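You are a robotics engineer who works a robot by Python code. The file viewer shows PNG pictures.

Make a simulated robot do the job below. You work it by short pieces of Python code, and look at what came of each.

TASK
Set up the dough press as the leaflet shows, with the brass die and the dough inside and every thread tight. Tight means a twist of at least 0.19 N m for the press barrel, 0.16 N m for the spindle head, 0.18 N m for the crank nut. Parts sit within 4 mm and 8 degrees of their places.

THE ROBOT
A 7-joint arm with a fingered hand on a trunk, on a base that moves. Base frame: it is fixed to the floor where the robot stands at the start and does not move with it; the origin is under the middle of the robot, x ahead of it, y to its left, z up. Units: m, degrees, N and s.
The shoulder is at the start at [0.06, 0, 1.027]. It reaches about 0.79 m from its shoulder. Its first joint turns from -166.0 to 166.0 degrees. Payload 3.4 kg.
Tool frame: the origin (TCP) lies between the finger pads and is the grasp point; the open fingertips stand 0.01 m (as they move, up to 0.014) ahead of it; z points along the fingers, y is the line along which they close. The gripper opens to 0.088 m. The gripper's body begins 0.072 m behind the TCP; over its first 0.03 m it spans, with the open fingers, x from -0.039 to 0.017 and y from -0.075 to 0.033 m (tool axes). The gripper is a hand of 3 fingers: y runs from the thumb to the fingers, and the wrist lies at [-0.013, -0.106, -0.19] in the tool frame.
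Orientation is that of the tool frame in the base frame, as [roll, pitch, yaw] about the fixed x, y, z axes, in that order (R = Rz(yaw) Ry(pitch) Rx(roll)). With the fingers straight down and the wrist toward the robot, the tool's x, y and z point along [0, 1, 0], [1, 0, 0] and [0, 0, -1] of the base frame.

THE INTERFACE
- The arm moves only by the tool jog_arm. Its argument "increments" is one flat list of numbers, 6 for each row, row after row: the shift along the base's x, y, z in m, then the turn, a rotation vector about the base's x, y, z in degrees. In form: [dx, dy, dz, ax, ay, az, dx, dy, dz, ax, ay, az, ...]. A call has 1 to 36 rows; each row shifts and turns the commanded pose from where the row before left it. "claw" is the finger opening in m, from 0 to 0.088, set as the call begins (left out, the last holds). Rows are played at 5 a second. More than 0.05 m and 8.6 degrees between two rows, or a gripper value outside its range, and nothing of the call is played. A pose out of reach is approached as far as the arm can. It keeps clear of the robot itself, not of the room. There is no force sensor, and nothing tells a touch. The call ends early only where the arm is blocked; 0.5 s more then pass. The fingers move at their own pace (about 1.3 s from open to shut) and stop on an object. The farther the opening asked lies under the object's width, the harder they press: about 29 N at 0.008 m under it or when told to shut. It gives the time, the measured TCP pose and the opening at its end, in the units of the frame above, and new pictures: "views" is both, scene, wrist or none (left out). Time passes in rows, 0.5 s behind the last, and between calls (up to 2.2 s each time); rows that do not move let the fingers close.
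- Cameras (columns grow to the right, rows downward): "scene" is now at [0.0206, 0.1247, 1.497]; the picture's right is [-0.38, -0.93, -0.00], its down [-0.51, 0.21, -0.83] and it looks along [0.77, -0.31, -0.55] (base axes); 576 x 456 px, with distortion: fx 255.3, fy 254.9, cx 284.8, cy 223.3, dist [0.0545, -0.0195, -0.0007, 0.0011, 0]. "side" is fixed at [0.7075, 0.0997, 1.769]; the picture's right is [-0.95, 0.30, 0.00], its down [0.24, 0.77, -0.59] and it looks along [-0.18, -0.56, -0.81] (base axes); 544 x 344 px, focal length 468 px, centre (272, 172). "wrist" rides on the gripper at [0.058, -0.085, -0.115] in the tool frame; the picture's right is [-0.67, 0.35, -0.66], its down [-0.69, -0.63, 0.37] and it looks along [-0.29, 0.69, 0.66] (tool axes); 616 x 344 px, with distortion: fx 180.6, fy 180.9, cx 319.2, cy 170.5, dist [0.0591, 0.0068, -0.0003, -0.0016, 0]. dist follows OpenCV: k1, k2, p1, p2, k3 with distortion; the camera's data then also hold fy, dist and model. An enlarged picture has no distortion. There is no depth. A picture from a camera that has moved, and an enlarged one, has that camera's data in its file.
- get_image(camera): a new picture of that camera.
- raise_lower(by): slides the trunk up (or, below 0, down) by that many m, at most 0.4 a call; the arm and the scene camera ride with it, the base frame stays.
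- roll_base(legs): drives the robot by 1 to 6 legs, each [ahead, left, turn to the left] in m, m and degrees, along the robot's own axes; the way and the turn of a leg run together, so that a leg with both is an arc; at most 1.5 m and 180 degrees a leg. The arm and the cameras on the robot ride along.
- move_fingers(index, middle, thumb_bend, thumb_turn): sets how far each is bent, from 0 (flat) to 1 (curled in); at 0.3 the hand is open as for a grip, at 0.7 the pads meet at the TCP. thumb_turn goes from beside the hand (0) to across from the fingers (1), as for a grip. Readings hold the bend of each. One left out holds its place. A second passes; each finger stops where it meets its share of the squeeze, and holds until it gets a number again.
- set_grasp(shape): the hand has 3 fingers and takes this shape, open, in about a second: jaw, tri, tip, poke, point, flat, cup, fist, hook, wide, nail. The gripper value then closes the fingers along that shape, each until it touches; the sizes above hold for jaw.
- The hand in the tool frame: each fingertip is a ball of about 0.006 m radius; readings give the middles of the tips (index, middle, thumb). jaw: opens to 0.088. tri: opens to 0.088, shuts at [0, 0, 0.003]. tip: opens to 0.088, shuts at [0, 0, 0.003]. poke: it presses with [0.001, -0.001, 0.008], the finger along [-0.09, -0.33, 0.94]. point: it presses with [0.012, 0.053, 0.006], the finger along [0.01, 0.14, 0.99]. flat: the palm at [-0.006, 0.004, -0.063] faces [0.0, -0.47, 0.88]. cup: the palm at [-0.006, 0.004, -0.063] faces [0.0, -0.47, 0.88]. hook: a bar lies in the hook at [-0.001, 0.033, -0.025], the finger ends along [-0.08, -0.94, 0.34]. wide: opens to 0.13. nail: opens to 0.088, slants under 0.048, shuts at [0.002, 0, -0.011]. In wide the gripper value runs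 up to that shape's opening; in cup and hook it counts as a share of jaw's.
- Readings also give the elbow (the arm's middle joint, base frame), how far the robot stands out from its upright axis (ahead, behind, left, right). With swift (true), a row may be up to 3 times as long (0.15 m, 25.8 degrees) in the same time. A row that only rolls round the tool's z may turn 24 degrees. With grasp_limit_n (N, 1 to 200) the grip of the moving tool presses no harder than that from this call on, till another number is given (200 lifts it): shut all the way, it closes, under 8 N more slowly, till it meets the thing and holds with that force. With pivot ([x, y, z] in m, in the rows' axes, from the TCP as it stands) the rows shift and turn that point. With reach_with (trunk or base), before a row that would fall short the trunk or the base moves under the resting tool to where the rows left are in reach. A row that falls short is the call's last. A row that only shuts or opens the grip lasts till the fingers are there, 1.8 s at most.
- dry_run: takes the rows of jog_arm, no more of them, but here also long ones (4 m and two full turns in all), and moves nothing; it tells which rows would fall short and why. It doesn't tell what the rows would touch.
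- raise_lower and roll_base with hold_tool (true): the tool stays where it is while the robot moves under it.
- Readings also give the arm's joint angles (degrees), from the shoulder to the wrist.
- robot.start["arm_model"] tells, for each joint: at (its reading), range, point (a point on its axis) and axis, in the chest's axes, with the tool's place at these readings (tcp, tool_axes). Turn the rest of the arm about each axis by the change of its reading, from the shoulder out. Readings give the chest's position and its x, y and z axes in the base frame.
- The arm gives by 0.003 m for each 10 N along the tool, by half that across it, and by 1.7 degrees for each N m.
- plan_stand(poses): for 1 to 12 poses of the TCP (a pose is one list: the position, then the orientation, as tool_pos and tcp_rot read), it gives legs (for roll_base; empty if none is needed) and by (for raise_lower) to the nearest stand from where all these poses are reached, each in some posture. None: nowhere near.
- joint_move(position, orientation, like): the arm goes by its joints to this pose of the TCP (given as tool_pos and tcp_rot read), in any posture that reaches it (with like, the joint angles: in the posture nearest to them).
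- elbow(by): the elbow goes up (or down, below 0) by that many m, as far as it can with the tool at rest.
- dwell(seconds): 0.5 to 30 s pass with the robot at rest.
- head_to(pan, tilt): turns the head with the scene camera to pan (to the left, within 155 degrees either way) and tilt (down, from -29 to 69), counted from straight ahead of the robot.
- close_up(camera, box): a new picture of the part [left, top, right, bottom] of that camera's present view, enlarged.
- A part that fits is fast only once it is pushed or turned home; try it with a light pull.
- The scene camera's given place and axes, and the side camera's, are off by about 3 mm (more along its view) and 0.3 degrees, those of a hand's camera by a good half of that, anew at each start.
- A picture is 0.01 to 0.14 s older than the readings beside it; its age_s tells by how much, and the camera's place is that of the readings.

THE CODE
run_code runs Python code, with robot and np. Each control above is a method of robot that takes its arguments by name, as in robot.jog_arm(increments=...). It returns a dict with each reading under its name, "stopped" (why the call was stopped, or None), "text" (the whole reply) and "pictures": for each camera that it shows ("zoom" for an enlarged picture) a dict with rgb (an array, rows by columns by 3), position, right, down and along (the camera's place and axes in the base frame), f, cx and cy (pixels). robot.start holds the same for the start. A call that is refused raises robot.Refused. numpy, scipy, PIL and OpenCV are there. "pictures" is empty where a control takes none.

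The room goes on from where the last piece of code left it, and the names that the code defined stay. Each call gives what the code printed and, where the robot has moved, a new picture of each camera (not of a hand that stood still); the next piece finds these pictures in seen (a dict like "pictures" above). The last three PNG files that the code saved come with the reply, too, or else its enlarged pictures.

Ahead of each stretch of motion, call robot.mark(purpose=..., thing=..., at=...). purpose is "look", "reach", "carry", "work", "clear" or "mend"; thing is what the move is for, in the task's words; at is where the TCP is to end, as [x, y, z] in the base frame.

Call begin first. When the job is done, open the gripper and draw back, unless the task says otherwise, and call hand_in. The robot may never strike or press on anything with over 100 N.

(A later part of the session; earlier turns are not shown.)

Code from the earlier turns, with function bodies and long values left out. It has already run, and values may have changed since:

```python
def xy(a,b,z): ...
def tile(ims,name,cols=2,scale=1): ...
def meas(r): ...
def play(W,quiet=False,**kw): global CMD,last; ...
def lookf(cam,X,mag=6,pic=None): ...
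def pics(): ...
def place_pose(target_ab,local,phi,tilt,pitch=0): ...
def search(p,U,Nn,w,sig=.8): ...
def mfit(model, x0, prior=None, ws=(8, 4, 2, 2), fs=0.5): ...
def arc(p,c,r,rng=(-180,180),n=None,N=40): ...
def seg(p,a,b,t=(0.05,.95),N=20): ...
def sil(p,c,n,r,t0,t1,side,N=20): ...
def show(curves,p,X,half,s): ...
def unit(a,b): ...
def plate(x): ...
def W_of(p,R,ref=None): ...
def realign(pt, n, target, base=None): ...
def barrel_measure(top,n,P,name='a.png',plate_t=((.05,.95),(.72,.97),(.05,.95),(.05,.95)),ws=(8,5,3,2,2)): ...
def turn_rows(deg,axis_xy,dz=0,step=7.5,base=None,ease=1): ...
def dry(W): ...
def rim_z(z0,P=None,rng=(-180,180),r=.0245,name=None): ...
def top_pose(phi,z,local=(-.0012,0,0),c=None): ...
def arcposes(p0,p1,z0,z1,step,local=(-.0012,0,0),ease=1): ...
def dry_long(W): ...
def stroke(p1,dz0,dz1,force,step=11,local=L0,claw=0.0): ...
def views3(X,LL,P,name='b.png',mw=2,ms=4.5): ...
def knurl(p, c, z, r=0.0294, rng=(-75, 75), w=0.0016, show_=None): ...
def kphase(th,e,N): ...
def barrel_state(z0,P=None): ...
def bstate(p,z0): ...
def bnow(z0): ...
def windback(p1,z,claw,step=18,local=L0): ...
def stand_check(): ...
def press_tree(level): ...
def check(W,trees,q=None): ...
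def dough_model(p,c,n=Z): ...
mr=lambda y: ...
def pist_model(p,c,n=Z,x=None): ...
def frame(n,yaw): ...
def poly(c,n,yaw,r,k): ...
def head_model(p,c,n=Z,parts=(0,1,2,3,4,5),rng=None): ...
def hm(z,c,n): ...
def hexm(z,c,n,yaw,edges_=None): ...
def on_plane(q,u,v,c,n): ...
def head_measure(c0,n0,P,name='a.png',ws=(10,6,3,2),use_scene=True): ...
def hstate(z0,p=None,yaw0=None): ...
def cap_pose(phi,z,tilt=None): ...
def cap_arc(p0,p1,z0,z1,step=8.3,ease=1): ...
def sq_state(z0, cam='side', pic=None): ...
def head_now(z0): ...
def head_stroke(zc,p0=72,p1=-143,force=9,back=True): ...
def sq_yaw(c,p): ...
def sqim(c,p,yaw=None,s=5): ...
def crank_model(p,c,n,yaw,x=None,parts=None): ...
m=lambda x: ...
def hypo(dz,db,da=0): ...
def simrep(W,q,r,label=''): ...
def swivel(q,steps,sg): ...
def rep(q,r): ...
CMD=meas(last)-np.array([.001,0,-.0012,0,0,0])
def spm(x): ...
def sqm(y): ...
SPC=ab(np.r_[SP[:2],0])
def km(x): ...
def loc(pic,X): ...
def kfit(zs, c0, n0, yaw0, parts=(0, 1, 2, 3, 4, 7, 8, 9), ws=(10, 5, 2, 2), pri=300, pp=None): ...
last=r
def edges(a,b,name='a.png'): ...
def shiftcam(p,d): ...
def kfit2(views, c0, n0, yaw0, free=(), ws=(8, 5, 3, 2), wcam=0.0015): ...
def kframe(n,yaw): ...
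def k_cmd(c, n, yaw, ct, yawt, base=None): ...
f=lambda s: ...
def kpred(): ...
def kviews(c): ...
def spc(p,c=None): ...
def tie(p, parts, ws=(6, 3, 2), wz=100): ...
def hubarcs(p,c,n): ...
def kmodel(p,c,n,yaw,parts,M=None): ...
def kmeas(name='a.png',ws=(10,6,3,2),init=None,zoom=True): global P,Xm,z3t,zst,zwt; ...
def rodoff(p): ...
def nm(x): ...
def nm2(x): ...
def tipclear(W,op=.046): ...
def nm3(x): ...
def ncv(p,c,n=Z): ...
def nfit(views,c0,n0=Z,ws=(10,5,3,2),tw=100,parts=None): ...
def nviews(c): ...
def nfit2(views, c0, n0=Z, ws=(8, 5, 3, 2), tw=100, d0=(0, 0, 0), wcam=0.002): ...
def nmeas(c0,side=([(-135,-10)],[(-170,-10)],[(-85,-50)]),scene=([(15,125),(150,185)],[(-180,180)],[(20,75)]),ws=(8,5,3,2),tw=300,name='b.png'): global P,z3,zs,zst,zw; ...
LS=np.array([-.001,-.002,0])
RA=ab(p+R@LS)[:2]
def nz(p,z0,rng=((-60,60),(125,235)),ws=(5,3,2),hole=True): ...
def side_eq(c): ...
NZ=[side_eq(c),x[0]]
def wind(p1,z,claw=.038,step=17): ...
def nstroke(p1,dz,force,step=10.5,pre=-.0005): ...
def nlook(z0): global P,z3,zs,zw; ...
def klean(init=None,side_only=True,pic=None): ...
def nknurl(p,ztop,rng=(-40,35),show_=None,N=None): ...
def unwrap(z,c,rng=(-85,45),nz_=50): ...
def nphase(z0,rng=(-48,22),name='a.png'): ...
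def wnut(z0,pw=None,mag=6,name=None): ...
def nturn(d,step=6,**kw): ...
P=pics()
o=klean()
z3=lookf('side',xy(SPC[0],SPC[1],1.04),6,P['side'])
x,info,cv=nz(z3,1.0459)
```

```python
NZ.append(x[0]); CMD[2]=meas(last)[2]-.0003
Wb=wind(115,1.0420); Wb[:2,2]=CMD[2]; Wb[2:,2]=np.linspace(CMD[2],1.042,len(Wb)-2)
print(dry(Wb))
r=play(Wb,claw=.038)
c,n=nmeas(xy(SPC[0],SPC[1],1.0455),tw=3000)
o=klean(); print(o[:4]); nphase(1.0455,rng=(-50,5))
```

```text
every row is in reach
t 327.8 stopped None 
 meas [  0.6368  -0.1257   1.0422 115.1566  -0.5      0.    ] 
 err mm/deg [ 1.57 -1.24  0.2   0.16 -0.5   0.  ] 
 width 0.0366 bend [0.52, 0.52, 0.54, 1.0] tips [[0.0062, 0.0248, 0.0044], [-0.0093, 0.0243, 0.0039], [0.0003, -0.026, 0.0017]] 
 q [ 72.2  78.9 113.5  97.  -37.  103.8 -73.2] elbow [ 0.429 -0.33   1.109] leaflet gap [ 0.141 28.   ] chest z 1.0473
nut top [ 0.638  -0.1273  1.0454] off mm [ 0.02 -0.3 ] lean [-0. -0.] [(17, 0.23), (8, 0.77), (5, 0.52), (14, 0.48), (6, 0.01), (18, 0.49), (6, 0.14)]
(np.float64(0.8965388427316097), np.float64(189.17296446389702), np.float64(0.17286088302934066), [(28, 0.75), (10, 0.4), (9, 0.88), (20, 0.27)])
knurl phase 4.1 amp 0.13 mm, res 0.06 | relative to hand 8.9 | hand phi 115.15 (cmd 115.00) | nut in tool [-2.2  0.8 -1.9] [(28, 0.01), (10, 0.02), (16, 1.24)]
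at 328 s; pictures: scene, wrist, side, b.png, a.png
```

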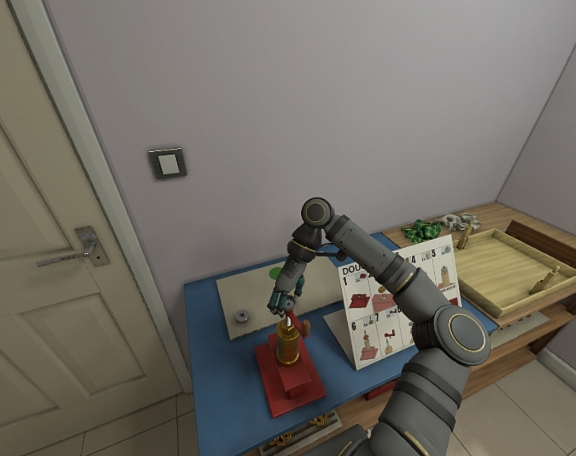

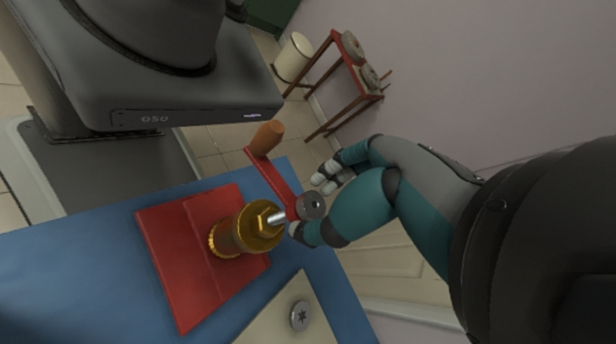

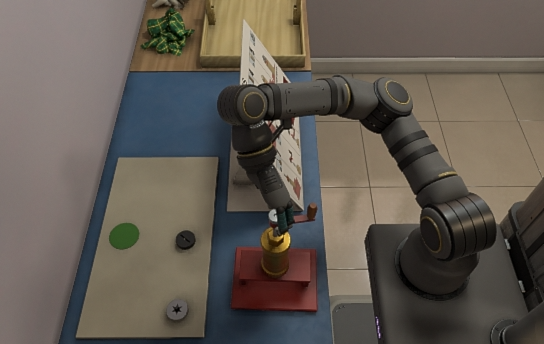

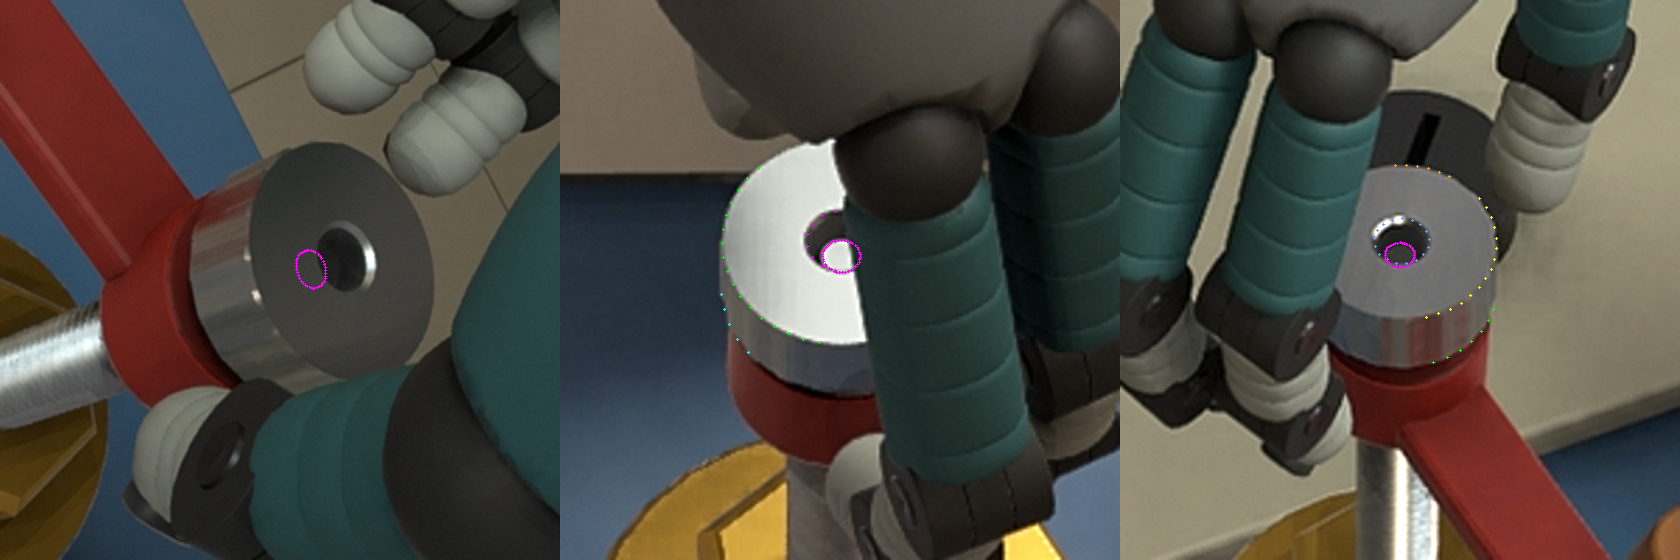

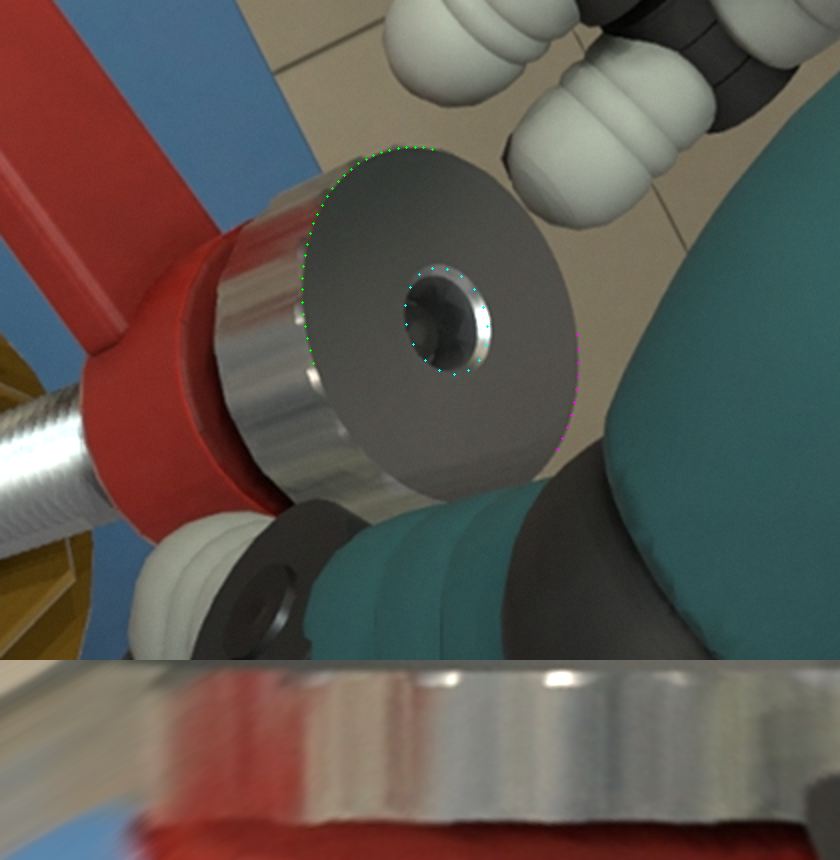

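```python
r=nstroke(30,-.0002,14,pre=0,step=9)
nphase(1.0452,rng=(-50,5))
P=pics(); o=klean(); print(o[:4]); tile([o[4]],'b.png',1)
```

```text
14 every row is in reach
t 331.9 stopped None 
 meas [ 0.6393 -0.1224  1.0408 30.6566 -0.4     0.2   ] 
 err mm/deg [ 1.02  1.57 -1.    0.66 -0.4   0.2 ] 
 width 0.0178 bend [0.64, 0.63, 0.59, 1.0] tips [[0.0048, 0.0126, 0.0034], [-0.0106, 0.0144, 0.0038], [0.0016, -0.0159, 0.0018]] 
 q [110.9  60.  122.6 129.2 -45.5  55.8  -2.6] elbow [ 0.269 -0.313  1.191] leaflet gap [ 0.181 28.   ] chest z 1.0475
knurl phase 18.1 amp 0.16 mm, res 0.25 | relative to hand 7.4 | hand phi 30.66 (cmd 30.00) | nut in tool [-2.8 -0.4 -3.5] [(24, 0.17), (6, 1.77), (17, 0.75)]
(np.float64(0.11280479447963424), np.float64(188.98468347011965), np.float64(0.02997537224023529), [(27, 0.74), (10, 0.18), (10, 0.89), (20, 0.47)])
at 332 s; pictures: scene, wrist, side, a.png, b.png
```

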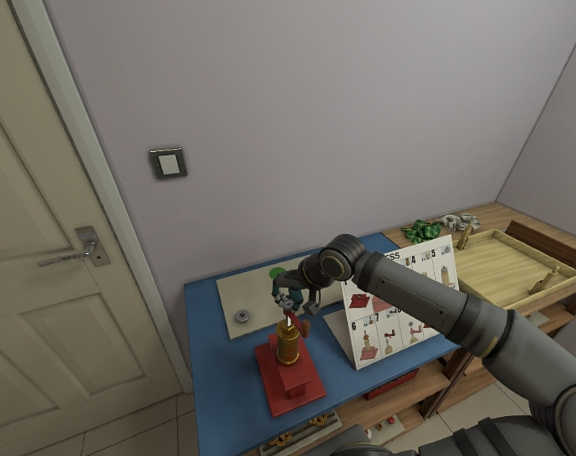

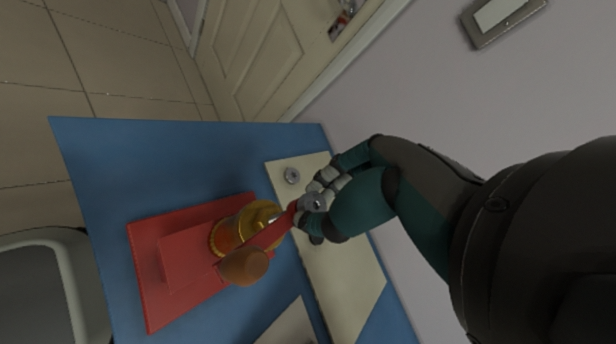

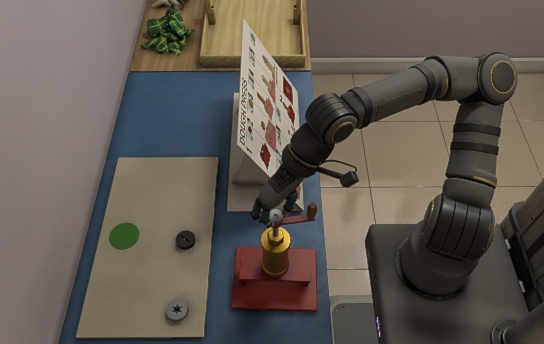

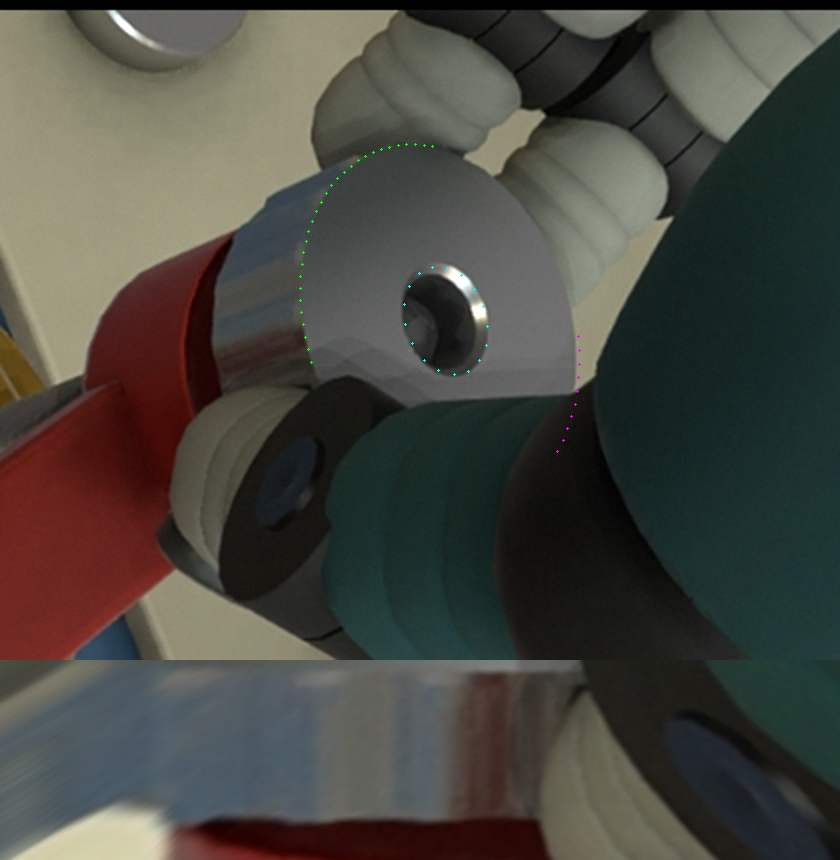

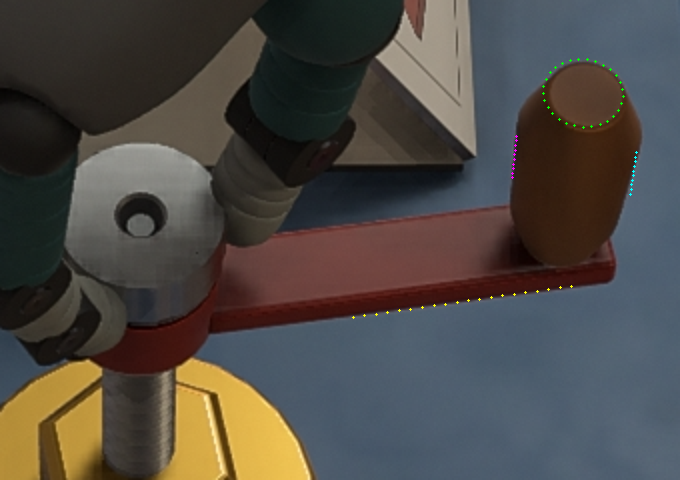

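```python
nphase(1.0452,rng=(-52,-6))
r=nturn(15,step=5)
nphase(1.0452,rng=(-52,-6),name='b.png')
P=pics(); o=klean(); print(o[:4])
```

```text
knurl phase 19.9 amp 0.12 mm, res 0.03 | relative to hand 9.2 | hand phi 30.66 (cmd 30.00) | nut in tool [-2.8 -0.4 -3.6] [(23, 0.11), (7, 1.71), (16, 0.62)]
t 333.2 stopped None 
 meas [ 0.6409 -0.1231  1.0423 15.3566 -0.1     0.1   ] 
 err mm/deg [ 2.27  1.23  0.54  0.36 -0.1   0.1 ] 
 width 0.0181 bend [0.64, 0.63, 0.59, 1.0] tips [[0.0048, 0.0126, 0.0034], [-0.0106, 0.0144, 0.0038], [0.0016, -0.0159, 0.0018]] 
 q [118.1  52.5 127.9 132.9 -47.6  50.7  14.6] elbow [ 0.254 -0.284  1.223] leaflet gap [ 0.184 25.   ] chest z 1.0474
knurl phase 6.0 amp 0.12 mm, res 0.04 | relative to hand 10.7 | hand phi 15.36 (cmd 15.00) | nut in tool [-3.2  0.3 -2.4] [(25, 0.24), (9, 0.4), (15, 0.94)]
(np.float64(0.23255679009372385), np.float64(189.14091877639734), np.float64(0.053581923938507865), [(27, 0.67), (10, 0.48), (10, 0.76), (20, 0.5)])
at 333 s; pictures: scene, wrist, side, a.png, b.png
```

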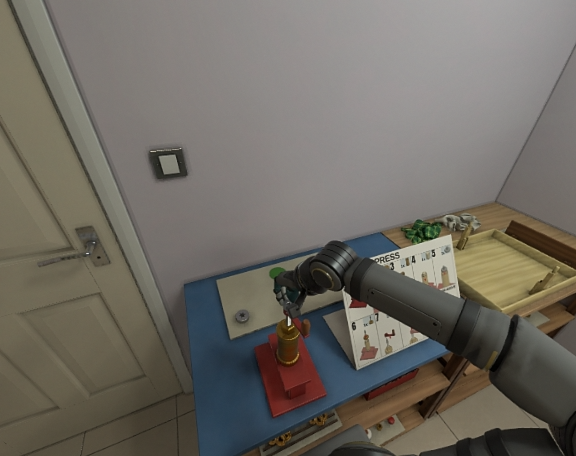

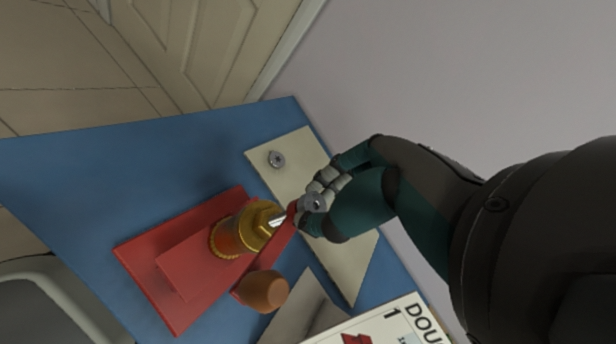

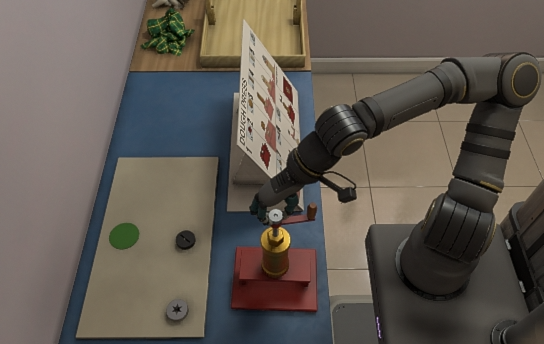

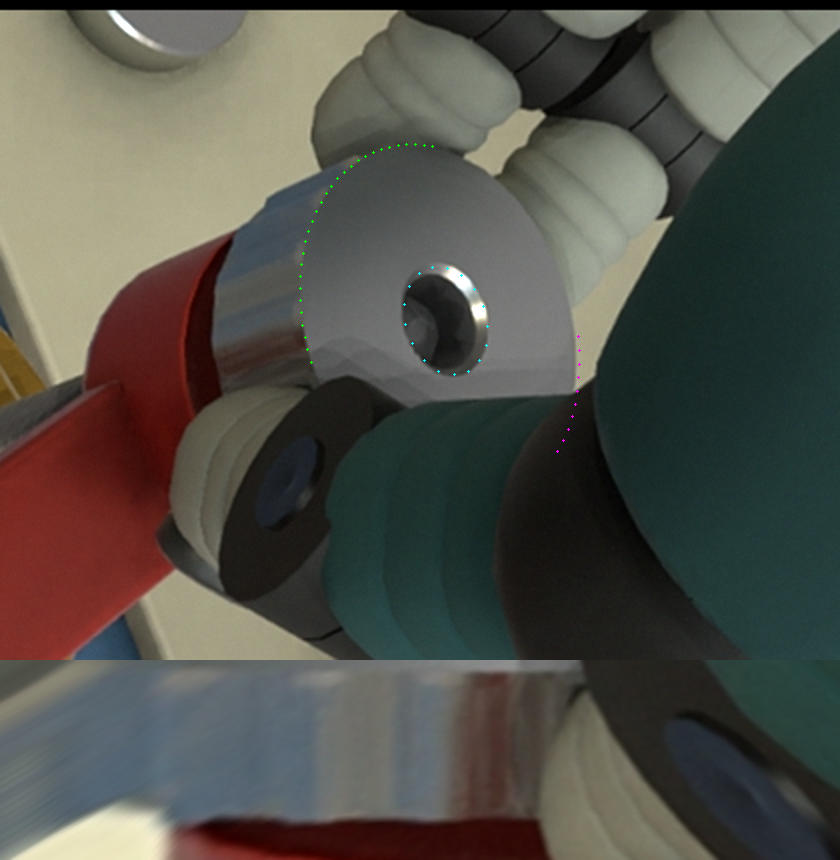

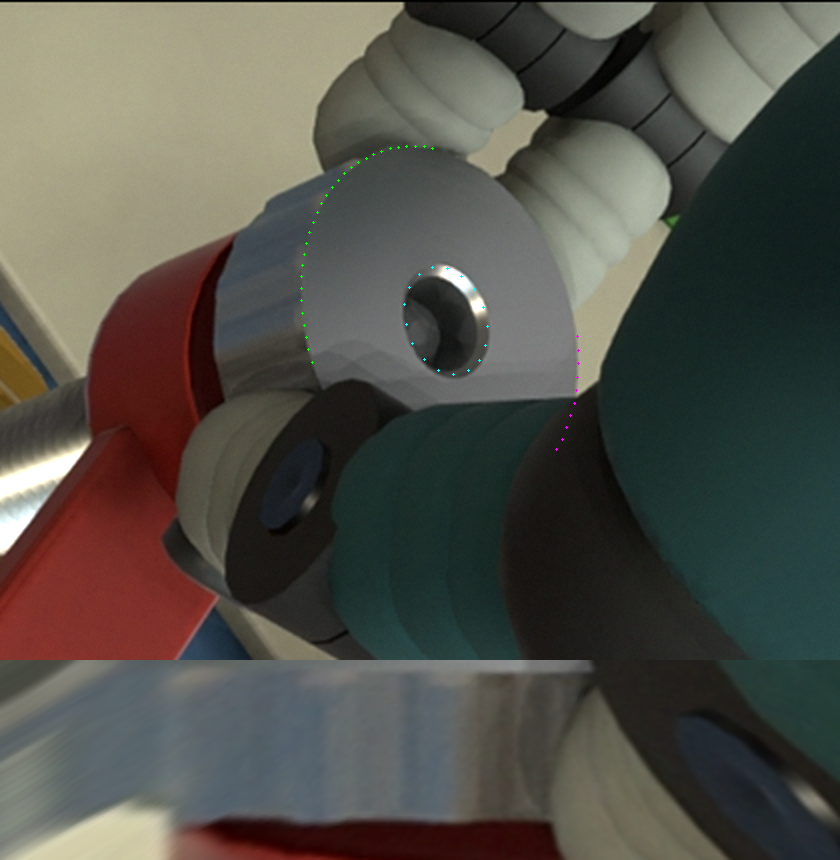

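```python
LS=np.array([0.0,-.002,0])
r=nturn(30,step=7.5)
nphase(1.045,rng=(-52,-6),name='b.png')
P=pics(); o=klean(); print(o[:4]); z3=lookf('side',xy(SPC[0],SPC[1],1.04),6,P['side']); x,info,cv=nz(z3,1.0456); print(round(x[0],5),info)
```

```text
t 334.6 stopped None 
 meas [  0.6406  -0.1241   1.0421 -14.4434   0.1     -0.    ] 
 err mm/deg [1.71 2.19 0.43 0.56 0.1  0.  ] 
 width 0.0182 bend [0.64, 0.63, 0.59, 1.0] tips [[0.0048, 0.0126, 0.0034], [-0.0106, 0.0144, 0.0038], [0.0001, -0.0179, 0.0022]] 
 q [128.7  39.4 140.6 135.8 -53.3  51.1  52. ] elbow [ 0.247 -0.227  1.266] leaflet gap [ 0.16 25.  ] chest z 1.0482
knurl phase 2.1 amp 0.13 mm, res 0.04 | relative to hand 16.5 | hand phi -14.40 (cmd -15.00) | nut in tool [-2.9  0.2 -2.5] [(29, 0.51), (9, 0.21), (14, 0.64)]
(np.float64(0.4339351288153517), np.float64(189.3250736538039), np.float64(0.06751525342851832), [(28, 0.77), (10, 0.46), (10, 0.76), (20, 0.28)])
1.046 [(19, 0.22), (20, 0.27), (18, 0.5)]
at 335 s; pictures: scene, wrist, side, b.png
```

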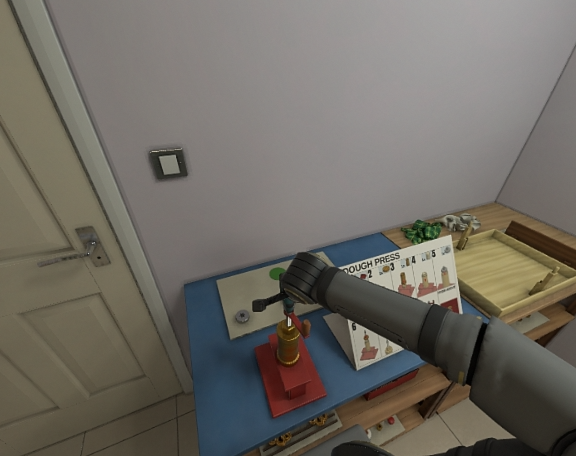

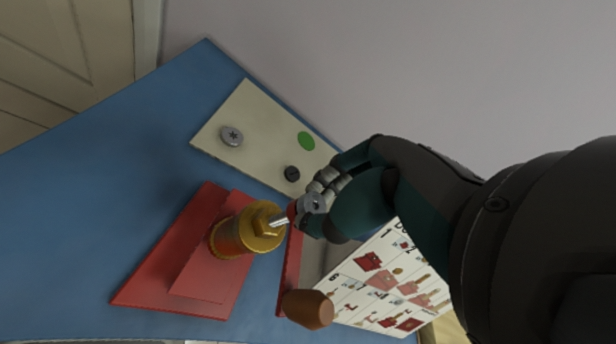

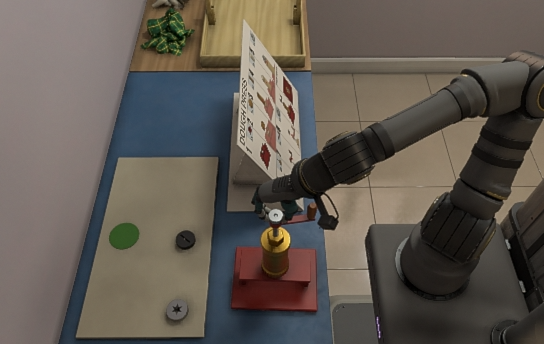

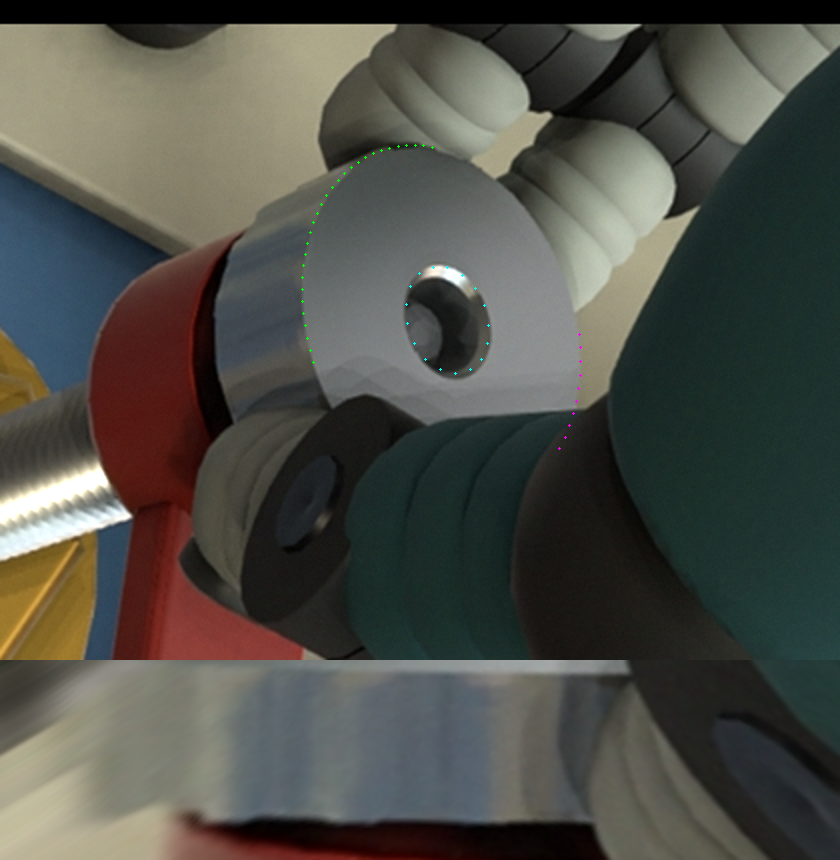

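```python
b=CMD.copy(); W=np.vstack([[b],arcposes(b[3],b[3]-12,b[2],b[2],4,LS,ease=1)]); r=play(W,claw=0.0,grasp_limit_n=20)
nphase(1.045,rng=(-52,-6),name='b.png')
P=pics(); o=klean(); print(o[:4]); z3=lookf('side',xy(SPC[0],SPC[1],1.04),6,P['side']); x,info,cv=nz(z3,1.0456); print(round(x[0],5),round(x[1],5),info); print(stand_check(),bnow(.9476)[0]); tile([o[4]],'a.png',1)
```

```text
t 336.0 stopped None 
 meas [  0.6412  -0.1245   1.0423 -26.3434   0.1      0.2   ] 
 err mm/deg [2.39 2.22 0.63 0.66 0.1  0.2 ] 
 width 0.0165 bend [0.65, 0.64, 0.59, 1.0] tips [[0.0053, 0.0124, 0.0029], [-0.0084, 0.0128, 0.0034], [0.0004, -0.0167, 0.0015]] 
 q [124.2  37.2 140.5 134.7 -58.1  58.5  68.4] elbow [ 0.26  -0.225  1.275] leaflet gap [ 0.152 25.   ] chest z 1.0485
knurl phase 6.8 amp 0.13 mm, res 0.04 | relative to hand 13.1 | hand phi -26.31 (cmd -27.00) | nut in tool [-2.7 -0.7 -3.1] [(26, 0.14), (6, 1.54), (16, 0.55)]
(np.float64(0.8217754842311831), np.float64(189.7229703089176), np.float64(0.04222816916552665), [(12, 0.43), (10, 0.84), (6, 0.48), (18, 0.44)])
1.04608 3e-05 [(17, 0.24), (20, 0.26), (18, 0.49)]
(array([ 0.0967, -0.0927]), np.float64(-0.06463834629742704), [(38, 0.03), (20, 0.25), (6, 0.25)]) (array([ 0.9478, -0.0004]), [(60, 0.02)], (np.float64(1.5998510423824428), np.float64(0.2658013272354628)))
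at 336 s; pictures: scene, wrist, side, b.png, a.png
```

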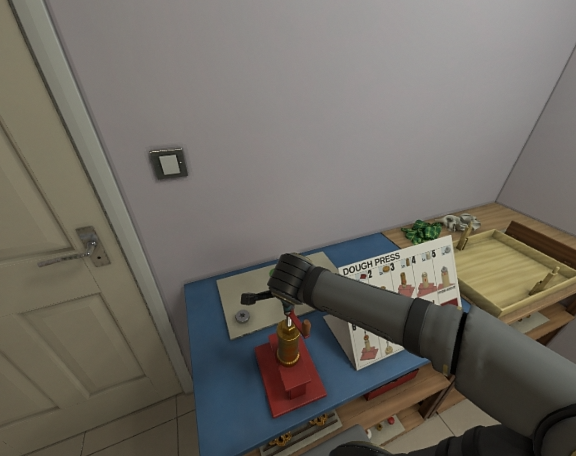

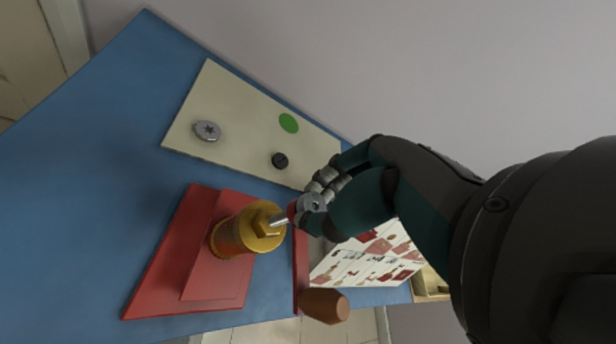

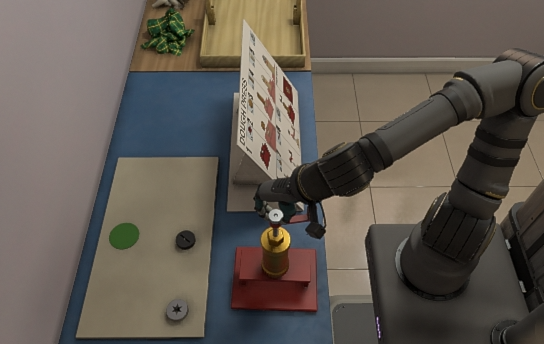

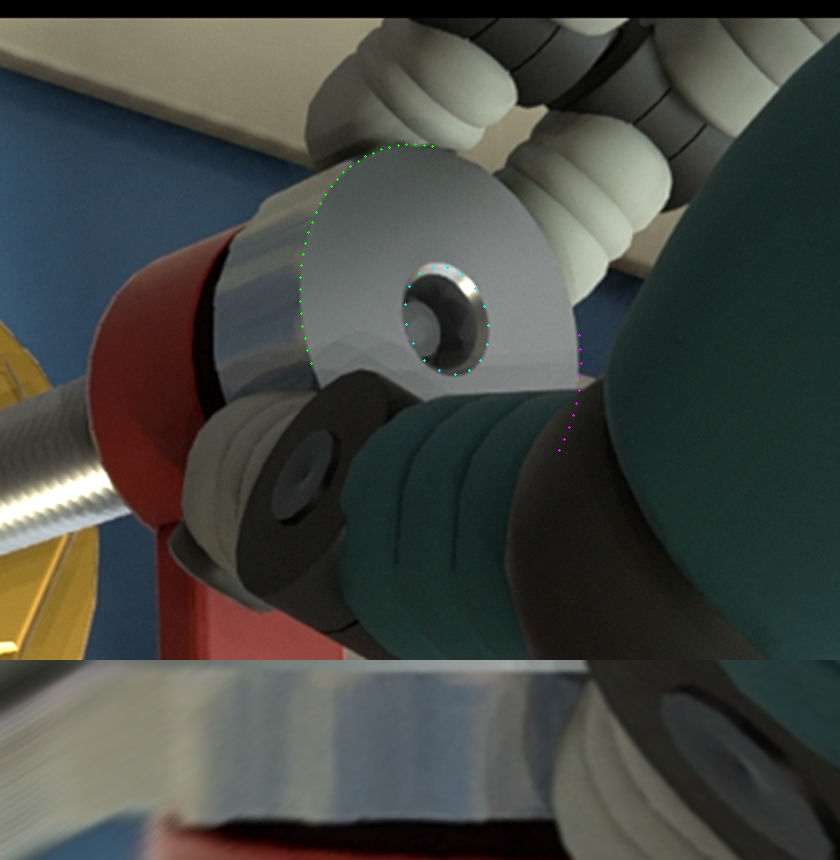

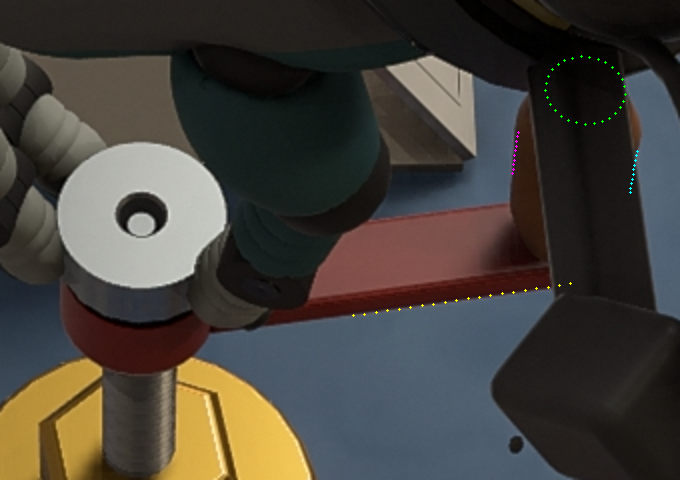

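```python
r=nturn(30,step=6)
nphase(1.045,rng=(-52,-6),name='b.png')
P=pics(); z3=lookf('side',xy(SPC[0],SPC[1],1.04),6,P['side']); x,info,cv=nz(z3,1.0456); print(round(x[0],5),round(x[1],5),info); print(stand_check(),bnow(.9476)[0])
```

```text
t 337.7 stopped None 
 meas [  0.6423  -0.1252   1.0419 -56.2434  -0.2     -0.2   ] 
 err mm/deg [ 4.24  2.31  0.31  0.76 -0.2  -0.2 ] 
 width 0.0164 bend [0.65, 0.64, 0.59, 1.0] tips [[0.0053, 0.0124, 0.0029], [-0.0084, 0.0128, 0.0034], [0.0009, -0.0176, 0.0016]] 
 q [109.5  28.3 133.3 127.8 -59.4  77.1 100.2] elbow [ 0.312 -0.205  1.291] leaflet gap [ 0.139 27.   ] chest z 1.0481
knurl phase 15.3 amp 0.12 mm, res 0.03 | relative to hand 11.6 | hand phi -56.31 (cmd -57.00) | nut in tool [-3.2  0.3 -1.7] [(29, 0.02), (8, 0.32), (18, 1.23)]
1.04586 5e-05 [(15, 0.26), (9, 0.43), (6, 0.61)]
(array([ 0.0793, -0.0865]), np.float64(-0.06356464699472548), [(39, 0.01), (20, 0.26), (6, 0.24)]) (array([ 0.9477, -0.0005]), [(60, 0.01)], (np.float64(1.55358258397478), np.float64(0.26312132899095547)))
at 338 s; pictures: scene, wrist, side, b.png
```

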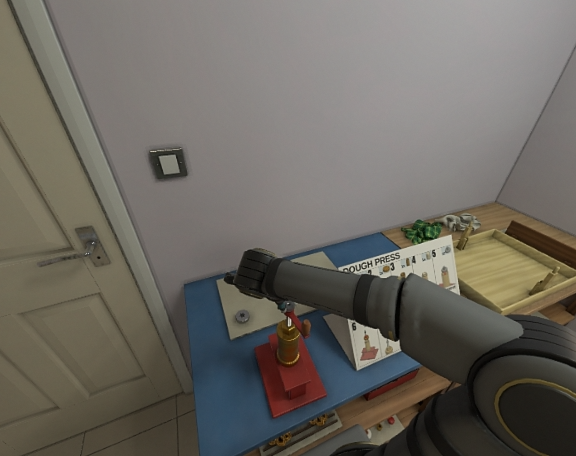

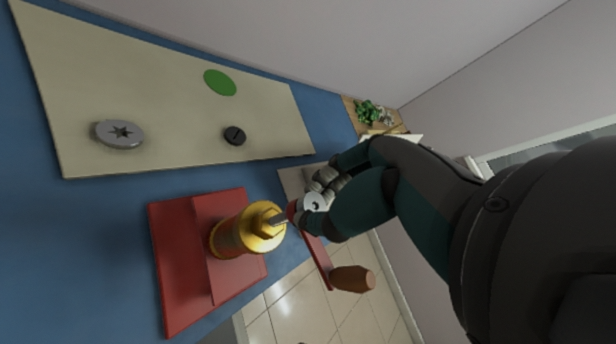

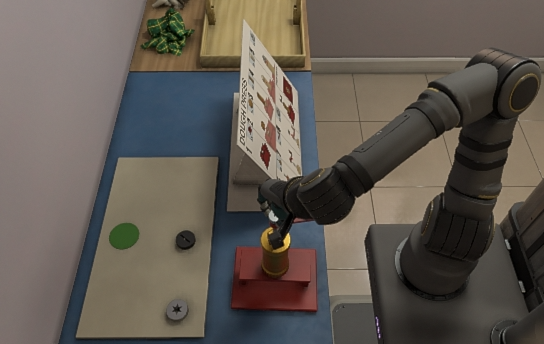

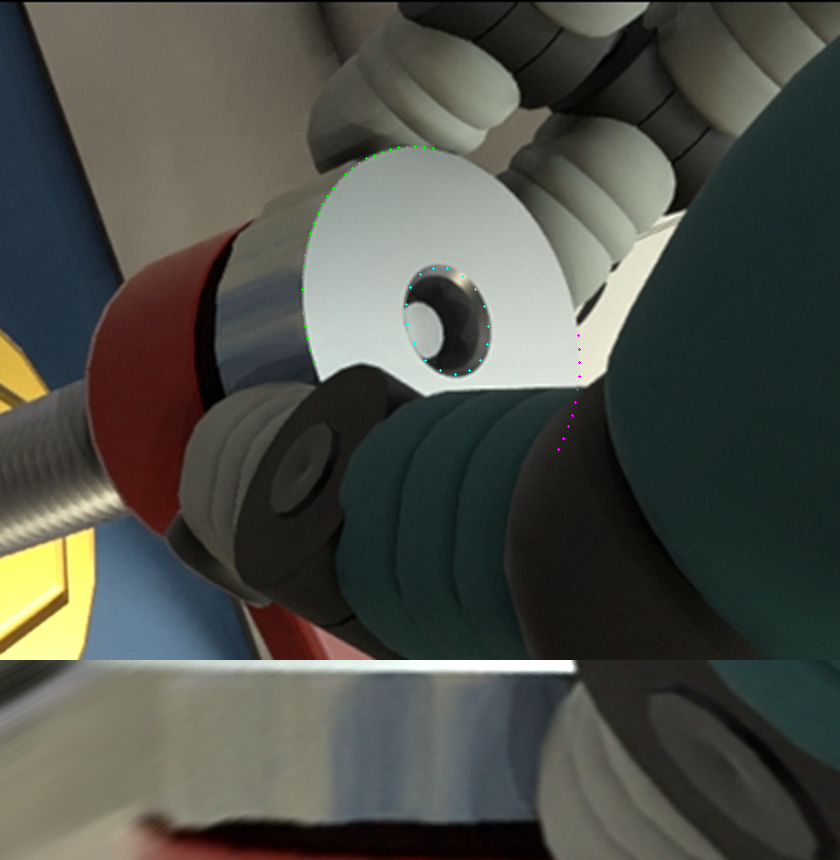

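```python
RA=RA-np.array([.0015,.0012]); LS=np.array([-.0005,-.002,0])
def nturn(d,step=6,**kw):
    b=CMD.copy(); W=arcposes(b[3],b[3]-d,b[2],b[2]-d/360*.001,step,LS,ease=1); off=b[:2]-top_pose(b[3],b[2],LS)[:2]
    W[:,:2]+=np.outer(np.clip(1-np.arange(1,len(W)+1)/min(4,len(W)),0,1),off); return play(W,**kw)
r=nturn(45,step=7.5)
nphase(1.045,rng=(-52,-6),name='b.png')
print(stand_check(),bnow(.9476)[0])
```

```text
t 339.7 stopped None 
 meas [   0.6399   -0.128     1.0416 -101.4434    0.        0.2   ] 
 err mm/deg [4.3  1.02 0.13 0.56 0.   0.2 ] 
 width 0.0158 bend [0.65, 0.64, 0.59, 1.0] tips [[0.0061, 0.0105, 0.0031], [-0.0084, 0.0128, 0.0034], [0.0009, -0.0176, 0.0016]] 
 q [102.6   0.7 116.1 110.8 -33.6  87.5 122.1] elbow [ 0.355 -0.097  1.31 ] leaflet gap [ 0.143 27.   ] chest z 1.0474
knurl phase 10.1 amp 0.12 mm, res 0.05 | relative to hand 11.5 | hand phi -101.39 (cmd -102.00) | nut in tool [-2.7 -0.8 -2.8] [(28, 0.02), (8, 0.81), (18, 0.76)]
(array([ 0.1137, -0.1074]), np.float64(-0.07298638367668953), [(39, 0.03), (20, 0.14), (5, 0.37)]) (array([ 0.9477, -0.0005]), [(60, 0.0)], (np.float64(1.5153393481976696), np.float64(0.26243585671807196)))
at 340 s; pictures: scene, wrist, side, b.png
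```

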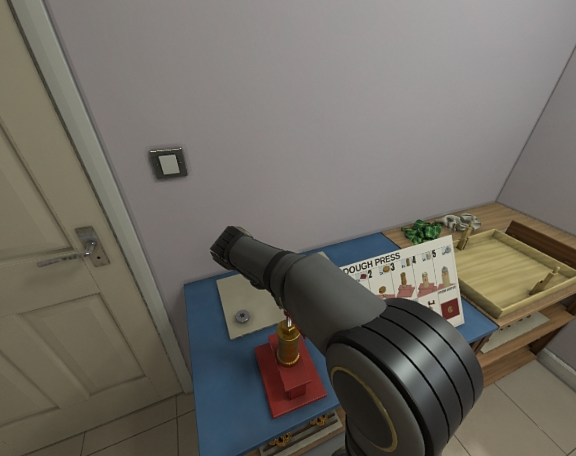

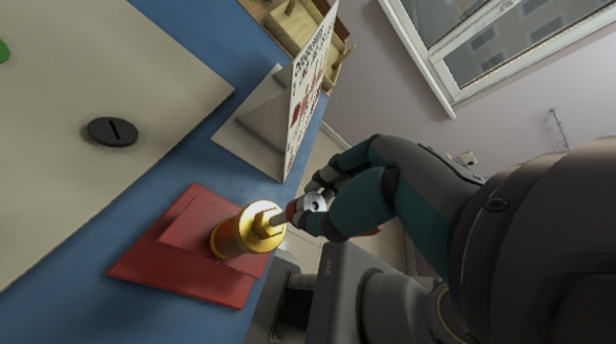

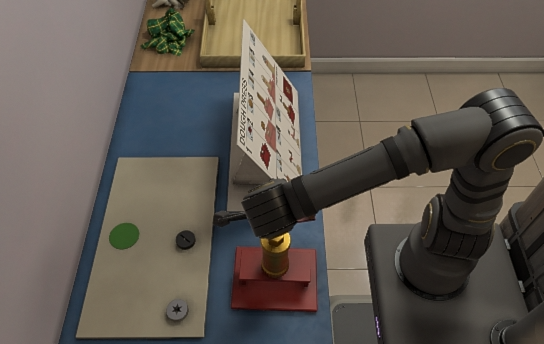

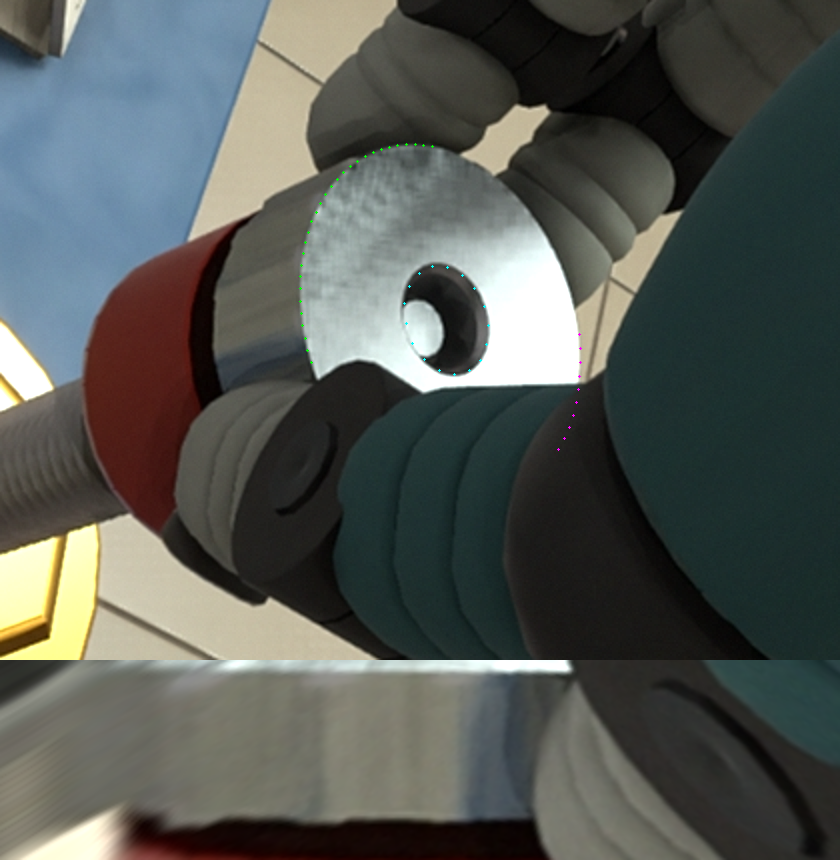

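```python
RA=RA+np.array([.0015,.0012]); LS=np.array([-.001,-.002,0])
r=nturn(50,step=7.5)
nphase(1.045,rng=(-52,-6),name='b.png')
P=pics(); z3=lookf('side',xy(SPC[0],SPC[1],1.04),6,P['side']); x,info,cv=nz(z3,1.0456); print(round(x[0],5),round(x[1],5),info); print(stand_check(),bnow(.9476)[0]); o=klean(); print(o[:4]); tile([o[4]],'a.png',1)
```

```text
t 341.8 stopped None 
 meas [   0.6388   -0.1296    1.0407 -151.5434    0.2       0.1   ] 
 err mm/deg [ 3.1  -2.01 -0.63  0.46  0.2   0.1 ] 
 width 0.0157 bend [0.66, 0.63, 0.6, 1.0] tips [[0.0061, 0.0105, 0.0031], [-0.0094, 0.0141, 0.0026], [-0.0007, -0.0175, 0.0021]] 
 q [124.5 -27.6 114.1  92.6   1.  104.3 137.5] elbow [ 0.422 -0.008  1.274] leaflet gap [ 0.175 27.   ] chest z 1.0487
knurl phase 3.7 amp 0.13 mm, res 0.05 | relative to hand 15.4 | hand phi -151.63 (cmd -152.00) | nut in tool [-4.4  0.  -2.6] [(30, 0.02), (6, 0.46), (18, 1.04)]
1.04515 4e-05 [(19, 0.22), (19, 0.28), (18, 0.72)]
(array([ 0.1268, -0.1254]), np.float64(-0.11675630416168453), [(39, 0.01), (20, 0.1), (7, 0.15)]) (array([ 0.9476, -0.0005]), [(60, 0.01)], (np.float64(1.5183890364271777), np.float64(0.2515161752644705)))
(np.float64(-1.6191336645970202), np.float64(187.97558094630168), np.float64(-0.7727368151557242), [(11, 0.48), (10, 0.26), (10, 0.87), (20, 0.23)])
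at 342 s; pictures: scene, wrist, side, b.png, a.png
```

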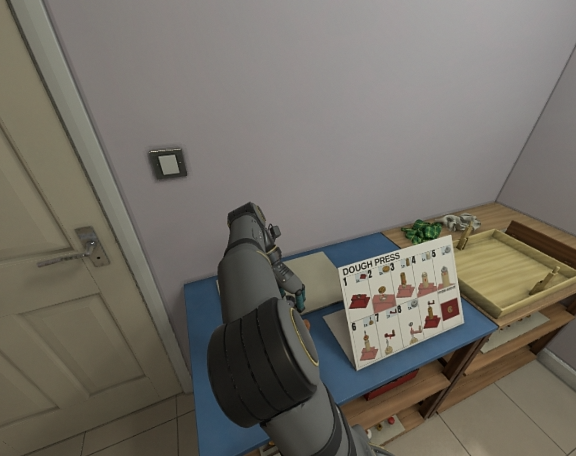

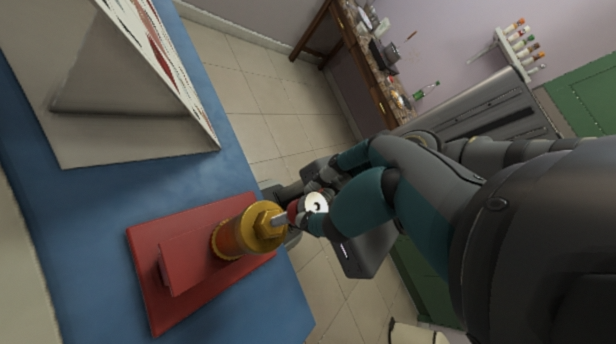

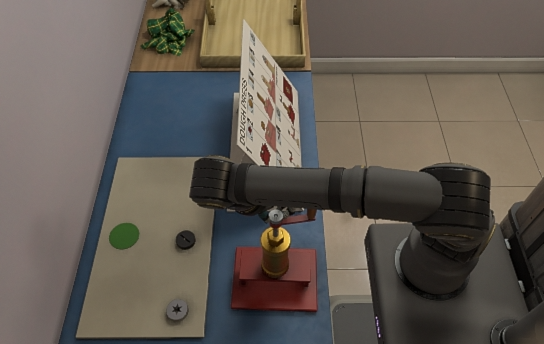

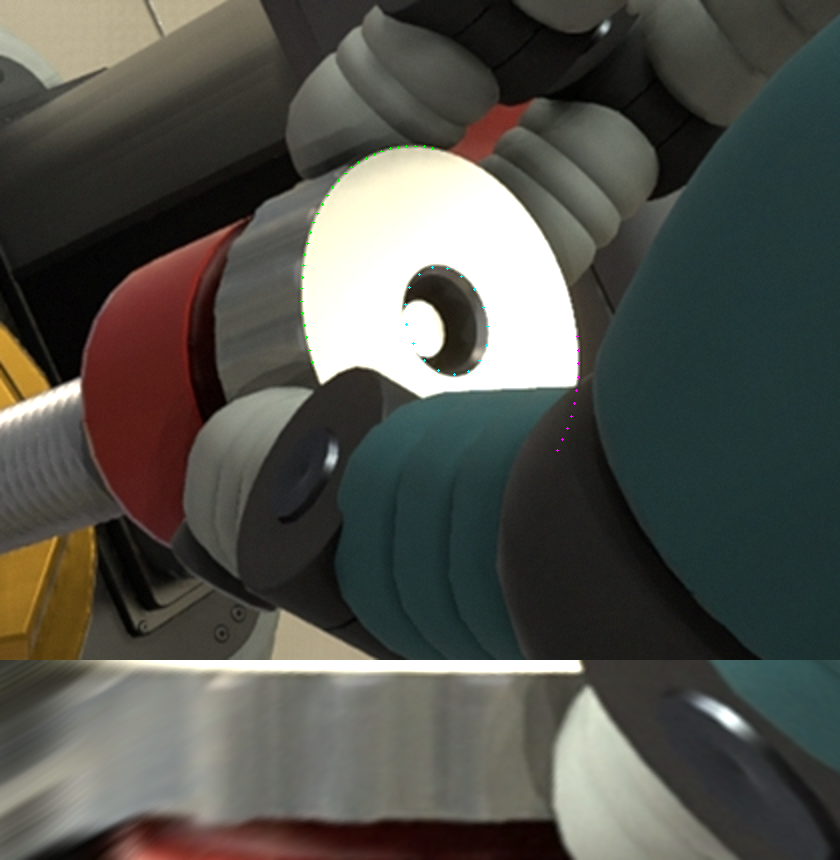

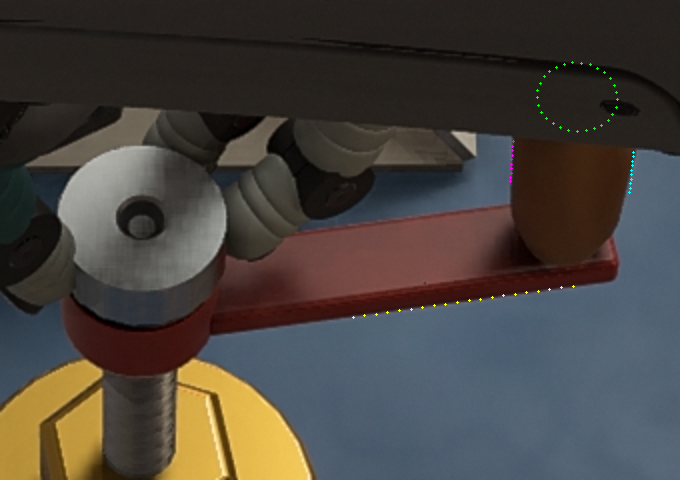

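```python
r=nturn(12,step=4)
nphase(1.045,rng=(-52,-6),name='b.png')
P=pics(); z3=lookf('side',xy(SPC[0],SPC[1],1.04),6,P['side']); x,info,cv=nz(z3,1.0452); print(round(x[0],5),round(x[1],5),info); print(stand_check(),bnow(.9476)[0]); o=klean(); print(o[:4]); tile([o[4]],'a.png',1)
```

```text
t 343.0 stopped None 
 meas [   0.6373   -0.1295    1.0421 -163.5434    0.1       0.1   ] 
 err mm/deg [ 1.94 -2.17  0.81  0.46  0.1   0.1 ] 
 width 0.0157 bend [0.66, 0.63, 0.6, 1.0] tips [[0.0061, 0.0105, 0.0031], [-0.0094, 0.0141, 0.0026], [0.0003, -0.0173, 0.0024]] 
 q [128.1 -31.4 112.4  90.    7.9 108.8 143.6] elbow [ 0.435 -0.001  1.266] leaflet gap [ 0.179 22.   ] chest z 1.0487
knurl phase 10.9 amp 0.13 mm, res 0.05 | relative to hand 14.4 | hand phi -163.53 (cmd -164.00) | nut in tool [-3.9 -0.6 -3.3] [(25, 0.23), (7, 1.16), (16, 0.6)]
1.04511 8e-05 [(20, 0.24), (20, 0.23), (18, 0.53)]
(array([ 0.0768, -0.1196]), np.float64(-0.11024230187272688), [(40, 0.02), (20, 0.26), (7, 0.24)]) (array([ 0.9476, -0.0005]), [(60, 0.01)], (np.float64(1.5460985573418355), np.float64(0.25196051528609764)))
(np.float64(0.5666395969247545), np.float64(188.46266100728818), np.float64(6.803141279718364), [(8, 0.96), (10, 0.33), (9, 0.89), (20, 0.16)])
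at 343 s; pictures: scene, wrist, side, b.png, a.png
```

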